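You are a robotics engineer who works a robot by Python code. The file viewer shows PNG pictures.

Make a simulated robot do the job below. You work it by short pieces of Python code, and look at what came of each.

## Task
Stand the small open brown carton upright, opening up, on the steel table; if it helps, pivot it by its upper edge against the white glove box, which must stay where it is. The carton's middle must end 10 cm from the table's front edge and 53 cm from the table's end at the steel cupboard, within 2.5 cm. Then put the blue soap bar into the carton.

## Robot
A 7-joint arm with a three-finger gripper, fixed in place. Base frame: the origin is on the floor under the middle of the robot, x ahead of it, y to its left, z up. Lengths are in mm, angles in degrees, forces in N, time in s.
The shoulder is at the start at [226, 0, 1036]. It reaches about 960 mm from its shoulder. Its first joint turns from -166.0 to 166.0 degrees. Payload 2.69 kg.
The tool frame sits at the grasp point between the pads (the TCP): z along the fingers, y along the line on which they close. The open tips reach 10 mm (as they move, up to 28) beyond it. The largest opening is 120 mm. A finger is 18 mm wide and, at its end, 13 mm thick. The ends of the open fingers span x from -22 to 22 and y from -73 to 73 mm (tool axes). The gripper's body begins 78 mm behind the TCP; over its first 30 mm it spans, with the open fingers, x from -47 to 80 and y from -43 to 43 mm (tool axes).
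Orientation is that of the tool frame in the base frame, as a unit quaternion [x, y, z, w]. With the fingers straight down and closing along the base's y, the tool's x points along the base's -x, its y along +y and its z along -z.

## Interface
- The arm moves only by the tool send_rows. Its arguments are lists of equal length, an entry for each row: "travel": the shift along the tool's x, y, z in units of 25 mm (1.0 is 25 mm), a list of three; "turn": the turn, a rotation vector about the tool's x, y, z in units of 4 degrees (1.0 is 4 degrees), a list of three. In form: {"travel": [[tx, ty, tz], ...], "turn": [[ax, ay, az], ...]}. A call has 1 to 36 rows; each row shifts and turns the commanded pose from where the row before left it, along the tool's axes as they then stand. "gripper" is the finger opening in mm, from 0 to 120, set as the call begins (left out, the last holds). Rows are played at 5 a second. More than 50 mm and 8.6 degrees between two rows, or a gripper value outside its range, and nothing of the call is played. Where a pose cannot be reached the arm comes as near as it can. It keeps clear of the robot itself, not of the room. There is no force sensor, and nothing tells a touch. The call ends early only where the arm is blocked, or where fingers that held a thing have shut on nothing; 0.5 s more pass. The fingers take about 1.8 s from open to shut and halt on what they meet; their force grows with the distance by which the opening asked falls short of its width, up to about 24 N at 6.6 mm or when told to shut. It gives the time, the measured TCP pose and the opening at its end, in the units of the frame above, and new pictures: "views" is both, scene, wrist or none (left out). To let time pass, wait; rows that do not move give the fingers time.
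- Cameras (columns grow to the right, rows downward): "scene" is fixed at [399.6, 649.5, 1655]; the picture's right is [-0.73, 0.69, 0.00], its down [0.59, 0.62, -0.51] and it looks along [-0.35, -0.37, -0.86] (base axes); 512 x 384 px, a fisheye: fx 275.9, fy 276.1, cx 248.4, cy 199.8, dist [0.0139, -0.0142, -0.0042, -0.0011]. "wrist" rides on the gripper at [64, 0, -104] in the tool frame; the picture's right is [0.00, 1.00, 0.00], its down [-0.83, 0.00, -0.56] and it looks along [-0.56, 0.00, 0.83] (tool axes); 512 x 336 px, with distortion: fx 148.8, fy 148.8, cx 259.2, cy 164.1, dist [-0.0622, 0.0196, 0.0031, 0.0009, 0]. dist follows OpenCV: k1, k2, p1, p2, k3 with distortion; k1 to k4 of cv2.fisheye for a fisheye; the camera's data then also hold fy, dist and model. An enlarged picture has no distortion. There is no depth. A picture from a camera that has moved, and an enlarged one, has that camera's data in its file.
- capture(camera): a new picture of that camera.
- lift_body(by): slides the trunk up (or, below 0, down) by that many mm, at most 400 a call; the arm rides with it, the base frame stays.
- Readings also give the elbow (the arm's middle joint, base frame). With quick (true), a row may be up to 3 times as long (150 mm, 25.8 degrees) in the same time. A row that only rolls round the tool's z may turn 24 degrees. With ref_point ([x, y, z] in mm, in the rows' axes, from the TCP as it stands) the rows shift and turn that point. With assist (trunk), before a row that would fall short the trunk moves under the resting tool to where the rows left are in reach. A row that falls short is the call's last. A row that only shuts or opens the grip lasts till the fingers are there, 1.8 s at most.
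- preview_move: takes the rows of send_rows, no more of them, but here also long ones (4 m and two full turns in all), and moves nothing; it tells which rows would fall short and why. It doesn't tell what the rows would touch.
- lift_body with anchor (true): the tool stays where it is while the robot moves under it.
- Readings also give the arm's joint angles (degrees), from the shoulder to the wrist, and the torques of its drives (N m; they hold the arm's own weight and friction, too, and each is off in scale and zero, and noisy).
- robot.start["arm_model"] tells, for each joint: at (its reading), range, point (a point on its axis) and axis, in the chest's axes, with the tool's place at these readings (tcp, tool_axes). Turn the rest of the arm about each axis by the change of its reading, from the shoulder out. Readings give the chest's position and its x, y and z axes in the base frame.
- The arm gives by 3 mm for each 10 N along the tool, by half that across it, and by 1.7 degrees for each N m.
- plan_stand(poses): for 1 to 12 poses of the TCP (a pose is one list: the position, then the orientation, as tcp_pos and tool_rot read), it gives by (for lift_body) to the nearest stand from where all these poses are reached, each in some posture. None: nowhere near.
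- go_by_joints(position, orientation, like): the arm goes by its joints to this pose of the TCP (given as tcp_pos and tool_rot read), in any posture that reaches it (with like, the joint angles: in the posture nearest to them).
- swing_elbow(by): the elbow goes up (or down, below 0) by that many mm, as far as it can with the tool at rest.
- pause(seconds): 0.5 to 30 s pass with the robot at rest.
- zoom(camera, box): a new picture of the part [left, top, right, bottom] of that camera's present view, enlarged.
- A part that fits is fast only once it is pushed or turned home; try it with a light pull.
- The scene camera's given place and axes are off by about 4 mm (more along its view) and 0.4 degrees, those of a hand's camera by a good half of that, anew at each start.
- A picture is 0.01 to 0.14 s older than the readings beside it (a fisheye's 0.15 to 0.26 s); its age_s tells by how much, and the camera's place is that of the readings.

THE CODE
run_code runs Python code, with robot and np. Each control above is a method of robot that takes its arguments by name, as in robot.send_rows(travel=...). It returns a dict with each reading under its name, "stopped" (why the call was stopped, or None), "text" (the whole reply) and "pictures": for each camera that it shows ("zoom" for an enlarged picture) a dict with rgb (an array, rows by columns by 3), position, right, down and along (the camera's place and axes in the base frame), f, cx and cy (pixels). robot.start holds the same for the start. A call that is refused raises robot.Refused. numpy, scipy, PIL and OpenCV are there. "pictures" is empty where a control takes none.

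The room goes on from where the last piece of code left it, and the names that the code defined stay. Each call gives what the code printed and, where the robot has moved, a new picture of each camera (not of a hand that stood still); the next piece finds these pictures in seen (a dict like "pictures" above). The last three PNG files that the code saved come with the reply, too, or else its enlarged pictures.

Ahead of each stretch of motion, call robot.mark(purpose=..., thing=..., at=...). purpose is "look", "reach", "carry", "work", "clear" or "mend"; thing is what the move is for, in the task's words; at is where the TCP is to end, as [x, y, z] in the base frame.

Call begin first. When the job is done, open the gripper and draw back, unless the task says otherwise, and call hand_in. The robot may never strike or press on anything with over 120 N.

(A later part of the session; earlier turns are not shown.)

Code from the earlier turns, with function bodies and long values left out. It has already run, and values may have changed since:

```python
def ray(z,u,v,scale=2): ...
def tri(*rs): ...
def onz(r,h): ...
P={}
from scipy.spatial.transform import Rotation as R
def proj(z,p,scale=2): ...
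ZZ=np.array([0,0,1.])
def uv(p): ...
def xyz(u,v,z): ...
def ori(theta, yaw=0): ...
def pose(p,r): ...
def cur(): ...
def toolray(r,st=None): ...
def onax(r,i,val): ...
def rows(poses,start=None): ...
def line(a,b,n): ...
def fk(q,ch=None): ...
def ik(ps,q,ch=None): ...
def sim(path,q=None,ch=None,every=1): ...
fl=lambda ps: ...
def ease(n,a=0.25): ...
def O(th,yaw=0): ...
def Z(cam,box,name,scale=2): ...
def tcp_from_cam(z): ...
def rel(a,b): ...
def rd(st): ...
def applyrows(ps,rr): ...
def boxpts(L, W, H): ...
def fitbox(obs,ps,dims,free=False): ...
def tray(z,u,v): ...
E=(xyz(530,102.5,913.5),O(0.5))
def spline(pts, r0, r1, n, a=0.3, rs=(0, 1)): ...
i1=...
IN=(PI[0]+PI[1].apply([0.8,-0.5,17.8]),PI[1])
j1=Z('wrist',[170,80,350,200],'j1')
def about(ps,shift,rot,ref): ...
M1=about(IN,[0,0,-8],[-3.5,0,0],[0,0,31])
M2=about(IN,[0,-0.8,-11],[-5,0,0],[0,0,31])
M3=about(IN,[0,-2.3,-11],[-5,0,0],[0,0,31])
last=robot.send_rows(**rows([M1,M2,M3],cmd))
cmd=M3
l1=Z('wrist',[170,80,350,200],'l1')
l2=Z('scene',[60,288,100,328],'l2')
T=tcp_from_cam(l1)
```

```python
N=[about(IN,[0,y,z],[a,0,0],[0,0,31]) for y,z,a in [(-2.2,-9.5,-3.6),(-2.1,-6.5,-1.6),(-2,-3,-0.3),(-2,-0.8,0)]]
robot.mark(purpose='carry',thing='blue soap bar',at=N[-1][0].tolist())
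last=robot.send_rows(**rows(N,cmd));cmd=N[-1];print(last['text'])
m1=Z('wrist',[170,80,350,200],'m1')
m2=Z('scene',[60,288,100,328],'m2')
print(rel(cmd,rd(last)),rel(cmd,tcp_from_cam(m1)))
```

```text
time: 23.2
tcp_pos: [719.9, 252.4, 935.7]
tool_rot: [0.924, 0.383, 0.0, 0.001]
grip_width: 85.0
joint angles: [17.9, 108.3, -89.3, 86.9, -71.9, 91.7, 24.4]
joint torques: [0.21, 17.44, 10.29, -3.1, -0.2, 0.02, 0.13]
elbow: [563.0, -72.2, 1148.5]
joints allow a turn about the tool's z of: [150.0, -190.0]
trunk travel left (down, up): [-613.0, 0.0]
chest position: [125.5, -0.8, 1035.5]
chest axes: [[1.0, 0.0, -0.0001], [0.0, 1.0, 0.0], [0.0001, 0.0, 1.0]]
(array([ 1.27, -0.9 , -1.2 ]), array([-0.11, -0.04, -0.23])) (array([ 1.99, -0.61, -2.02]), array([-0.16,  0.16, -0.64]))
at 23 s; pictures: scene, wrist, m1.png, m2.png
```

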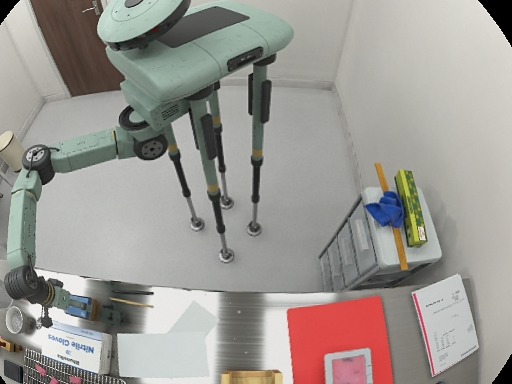

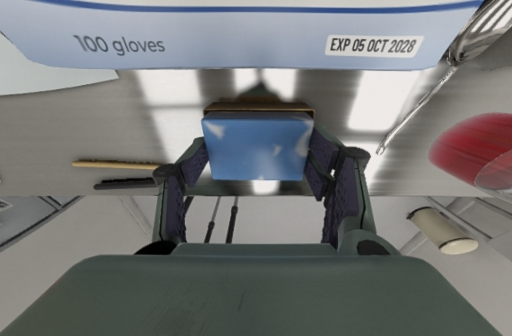

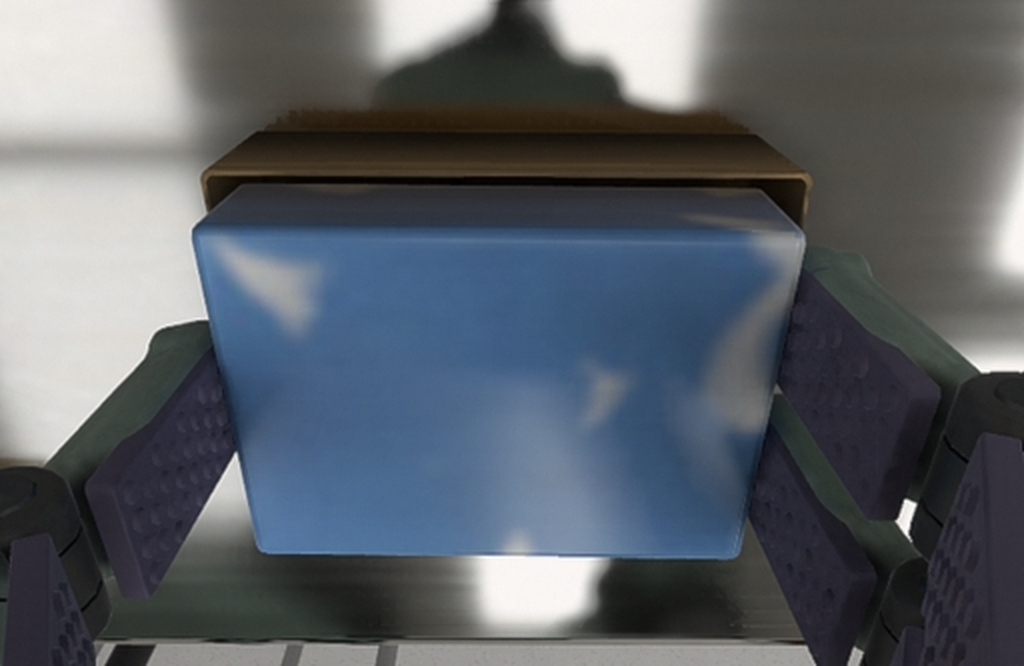

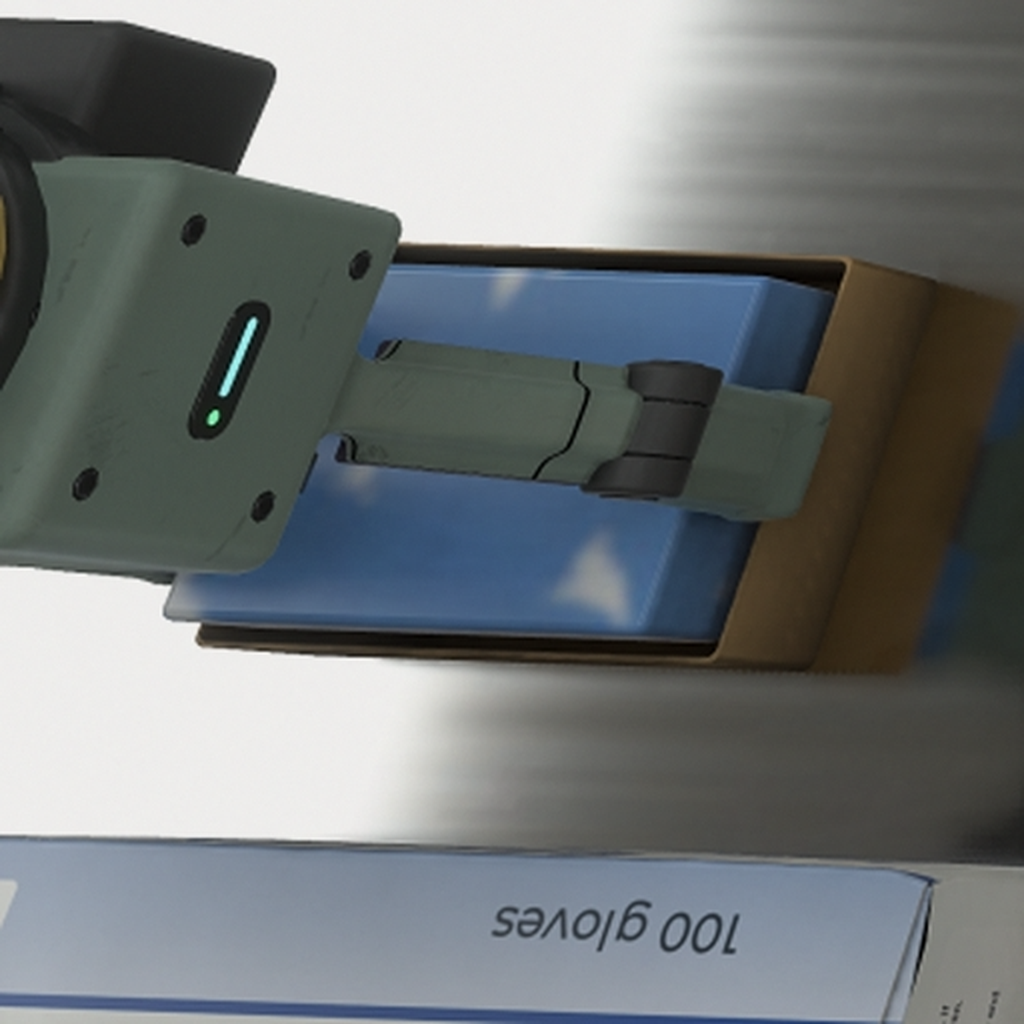

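```python
OUT=(xyz(525,55,1050),O(0))
robot.mark(purpose='clear',thing='blue soap bar',at=OUT[0].tolist())
last=robot.send_rows(travel=[[0,0,0]],turn=[[0,0,0]],gripper=96);print(last['text'])
n1=Z('wrist',[170,80,350,200],'n1')
n2=Z('scene',[60,288,100,328],'n2')
```

```text
time: 23.7
tcp_pos: [720.2, 252.4, 935.3]
tool_rot: [0.924, 0.383, 0.0, 0.001]
grip_width: 95.7
joint angles: [17.9, 108.3, -89.3, 86.9, -71.9, 91.7, 24.3]
joint torques: [0.61, 16.89, 9.83, -3.2, -0.14, 0.05, 0.14]
elbow: [562.8, -71.7, 1148.1]
joints allow a turn about the tool's z of: [150.0, -190.0]
trunk travel left (down, up): [-613.0, 0.0]
chest position: [125.4, -0.8, 1035.5]
chest axes: [[1.0, 0.0, -0.0001], [0.0, 1.0, 0.0], [0.0001, 0.0, 1.0]]
at 24 s; pictures: scene, wrist, n1.png, n2.png
```

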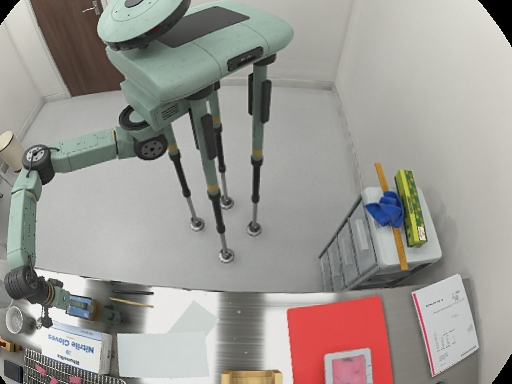

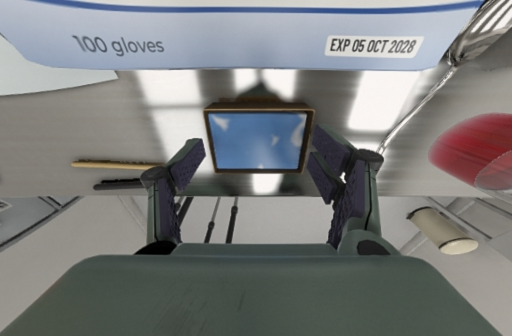

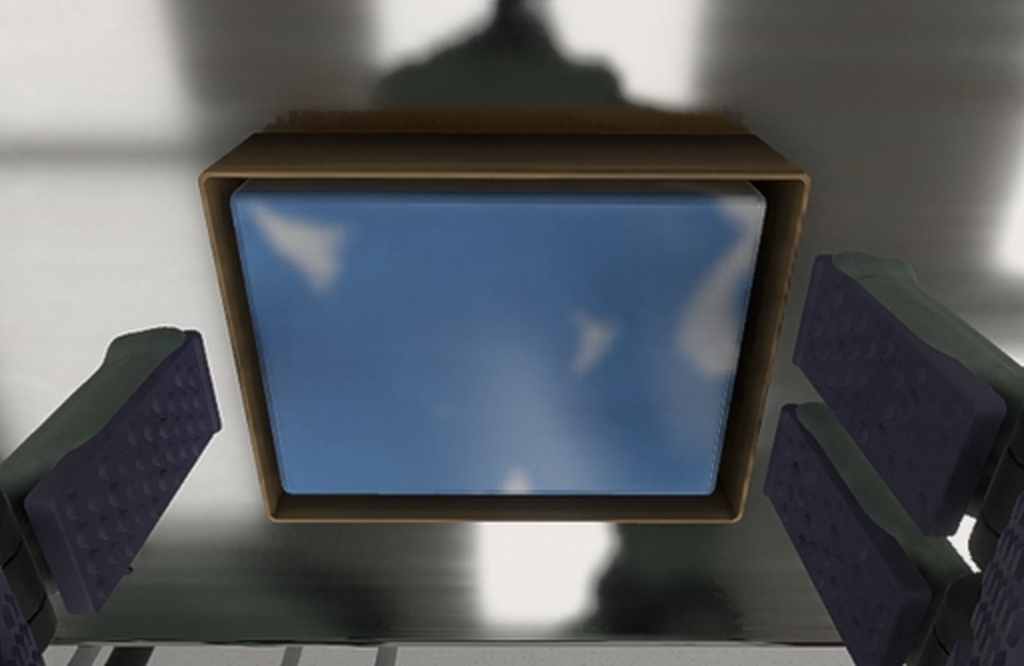

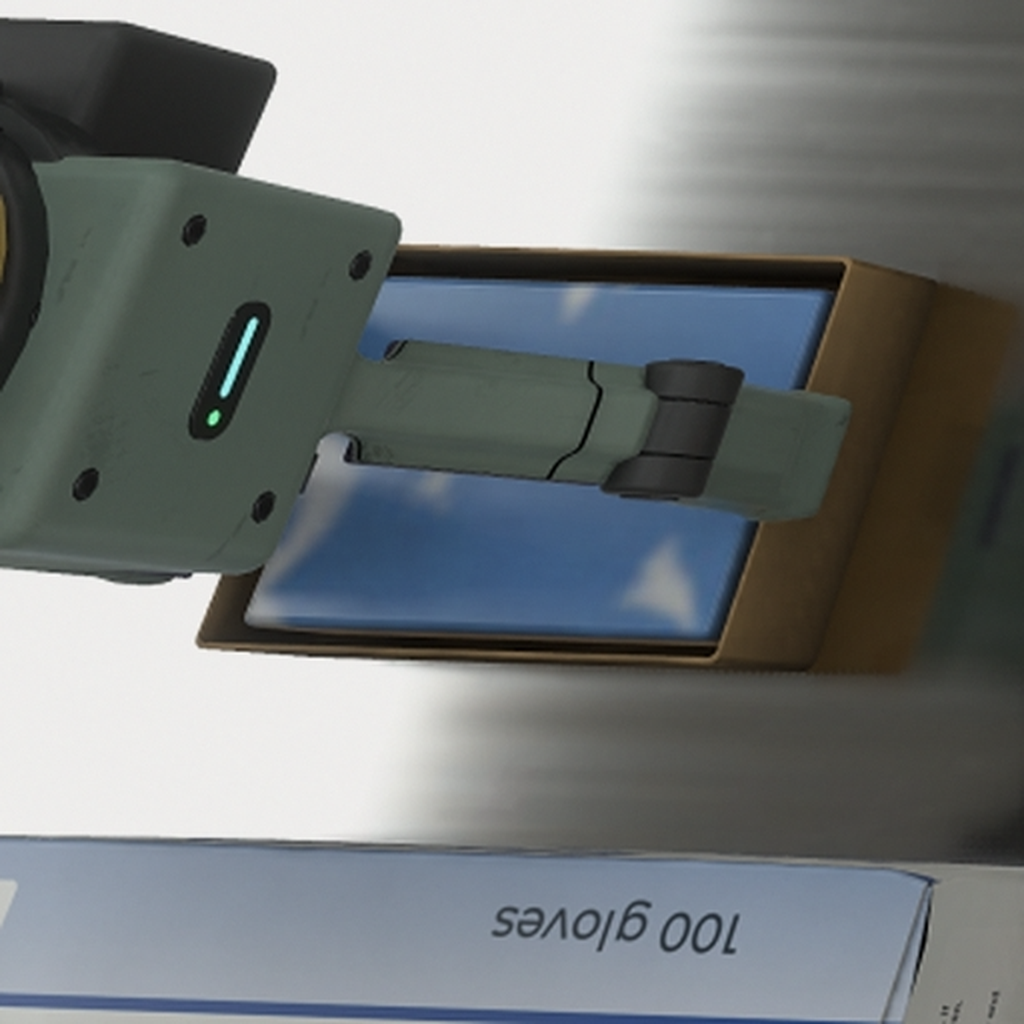

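```python
path=spline([cmd[0],cmd[0]+ZZ*60,OUT[0]],cmd[1],OUT[1],7)
t=robot.preview_move(**rows(path,cmd))['text'];print(t)
if t.startswith('every'):
    last=robot.send_rows(**rows(path,cmd),gripper=120);cmd=OUT;print(last['text'])
o6=[(n1,k,p) for k,p in dict(A=(813,173),B=(740,523),C=(269,521),D=(197,172),A2=(754,135),D2=(255,133)).items()]
c6=fitbox(o6,E,(92.5,65.7,31),True);print('carton',uv(c6[0]),'edge',[uv(onz(ray(n1,*a),883)) for a in [(100,644),(850,645)]])
p1=Z('scene',[0,245,130,375],'p1')
p2=Z('wrist',[180,30,512,250],'p2')
```

```text
every row is in reach
time: 25.6
tcp_pos: [693.1, 212.7, 1051.3]
tool_rot: [0.924, 0.383, 0.001, 0.002]
grip_width: 119.4
joint angles: [24.4, 116.9, -79.5, 87.3, -63.3, 100.6, 22.9]
joint torques: [0.16, 15.39, 9.35, -4.16, -0.1, 0.15, 0.16]
elbow: [527.8, -100.3, 1204.9]
joints allow a turn about the tool's z of: [150.0, -200.0]
trunk travel left (down, up): [-613.0, 0.0]
chest position: [125.5, -0.8, 1035.5]
chest axes: [[1.0, 0.0, -0.0001], [0.0, 1.0, 0.0], [0.0001, 0.0, 1.0]]
rms 0.91 dims 92.5 65.43275050203214 32.24055554351368
carton [533.24 104.91 916.12] edge [array([644.85,   2.89, 883.  ]), array([436.06,   4.18, 883.  ])]
at 26 s; pictures: scene, wrist, p1.png, p2.png
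```

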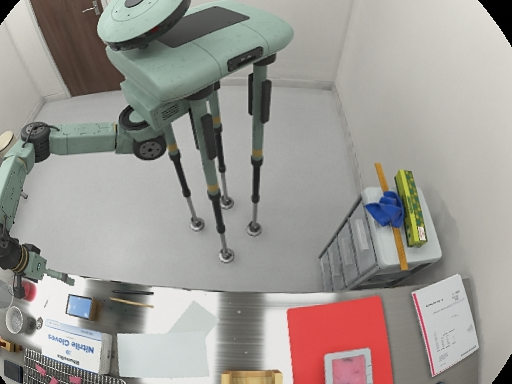

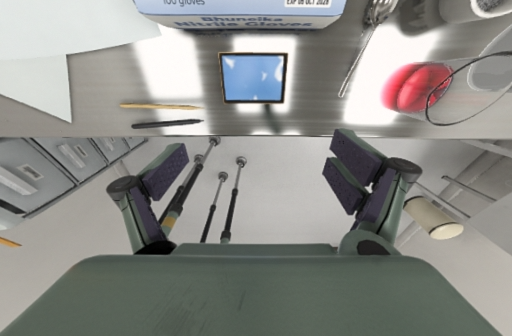

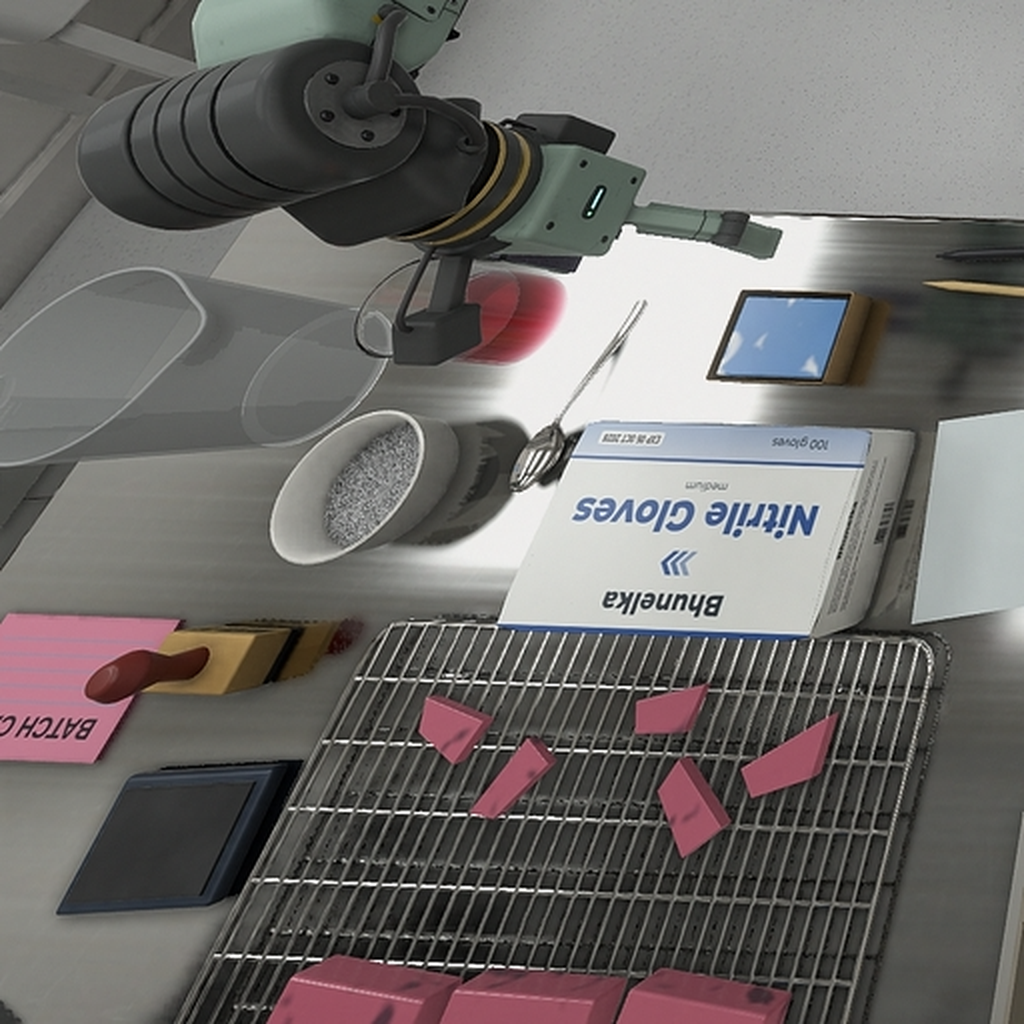

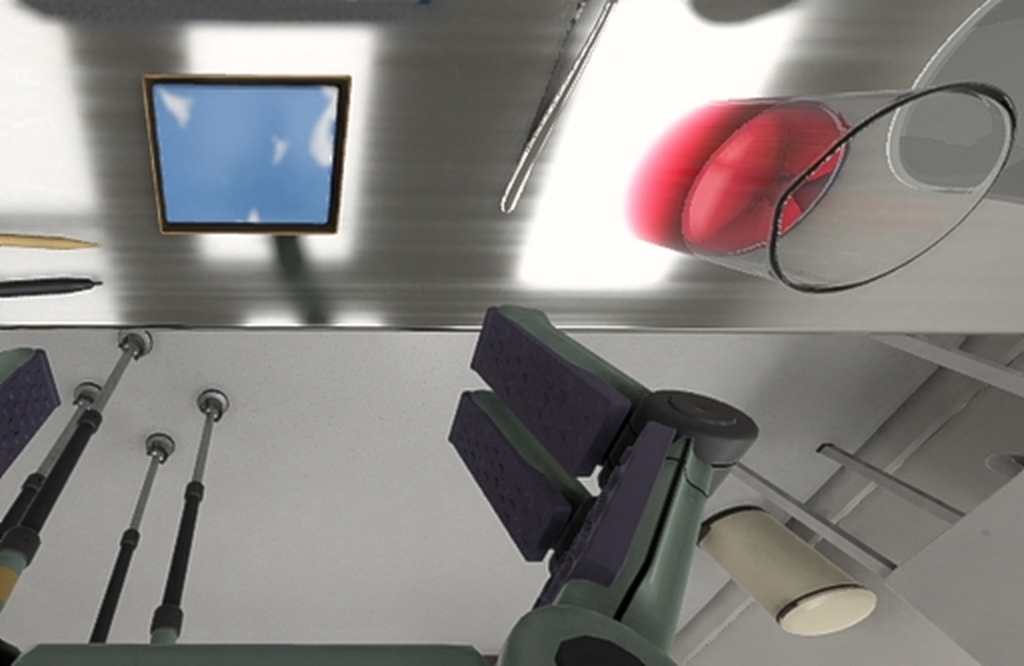

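```python
for h in (881,885):
    c=np.mean([uv(onz(ray(p1,*a),h+31)) for a in [(745,290),(853,293),(824,382),(707,378)]],0)
    e=[uv(onz(ray(p1,*a),h)) for a in [(250,218),(214,272),(68,478),(2,566)]]
    f=[uv(onz(ray(p1,*a),h)) for a in [(800,215),(1020,219)]]
    print(h,'from end',c[0]-np.array(e)[:,0],'from front',c[1]-np.array(f)[:,1])
print('glove box label now',uv(onz(ray(p1,598,444),951)),'start',uv(P['exp']))
```

```text
881 from end [540.37 537.65 535.43 537.32] from front [ 99.76 102.91]
885 from end [537.69 534.98 532.77 534.65] from front [ 99.26 102.39]
glove box label now [455.31 175.96 951.  ] start [453.81 175.45 950.95]
at 26 s; pictures: none, as the robot has not moved
```

Request:
hand_in()

```text
Handed in.
```

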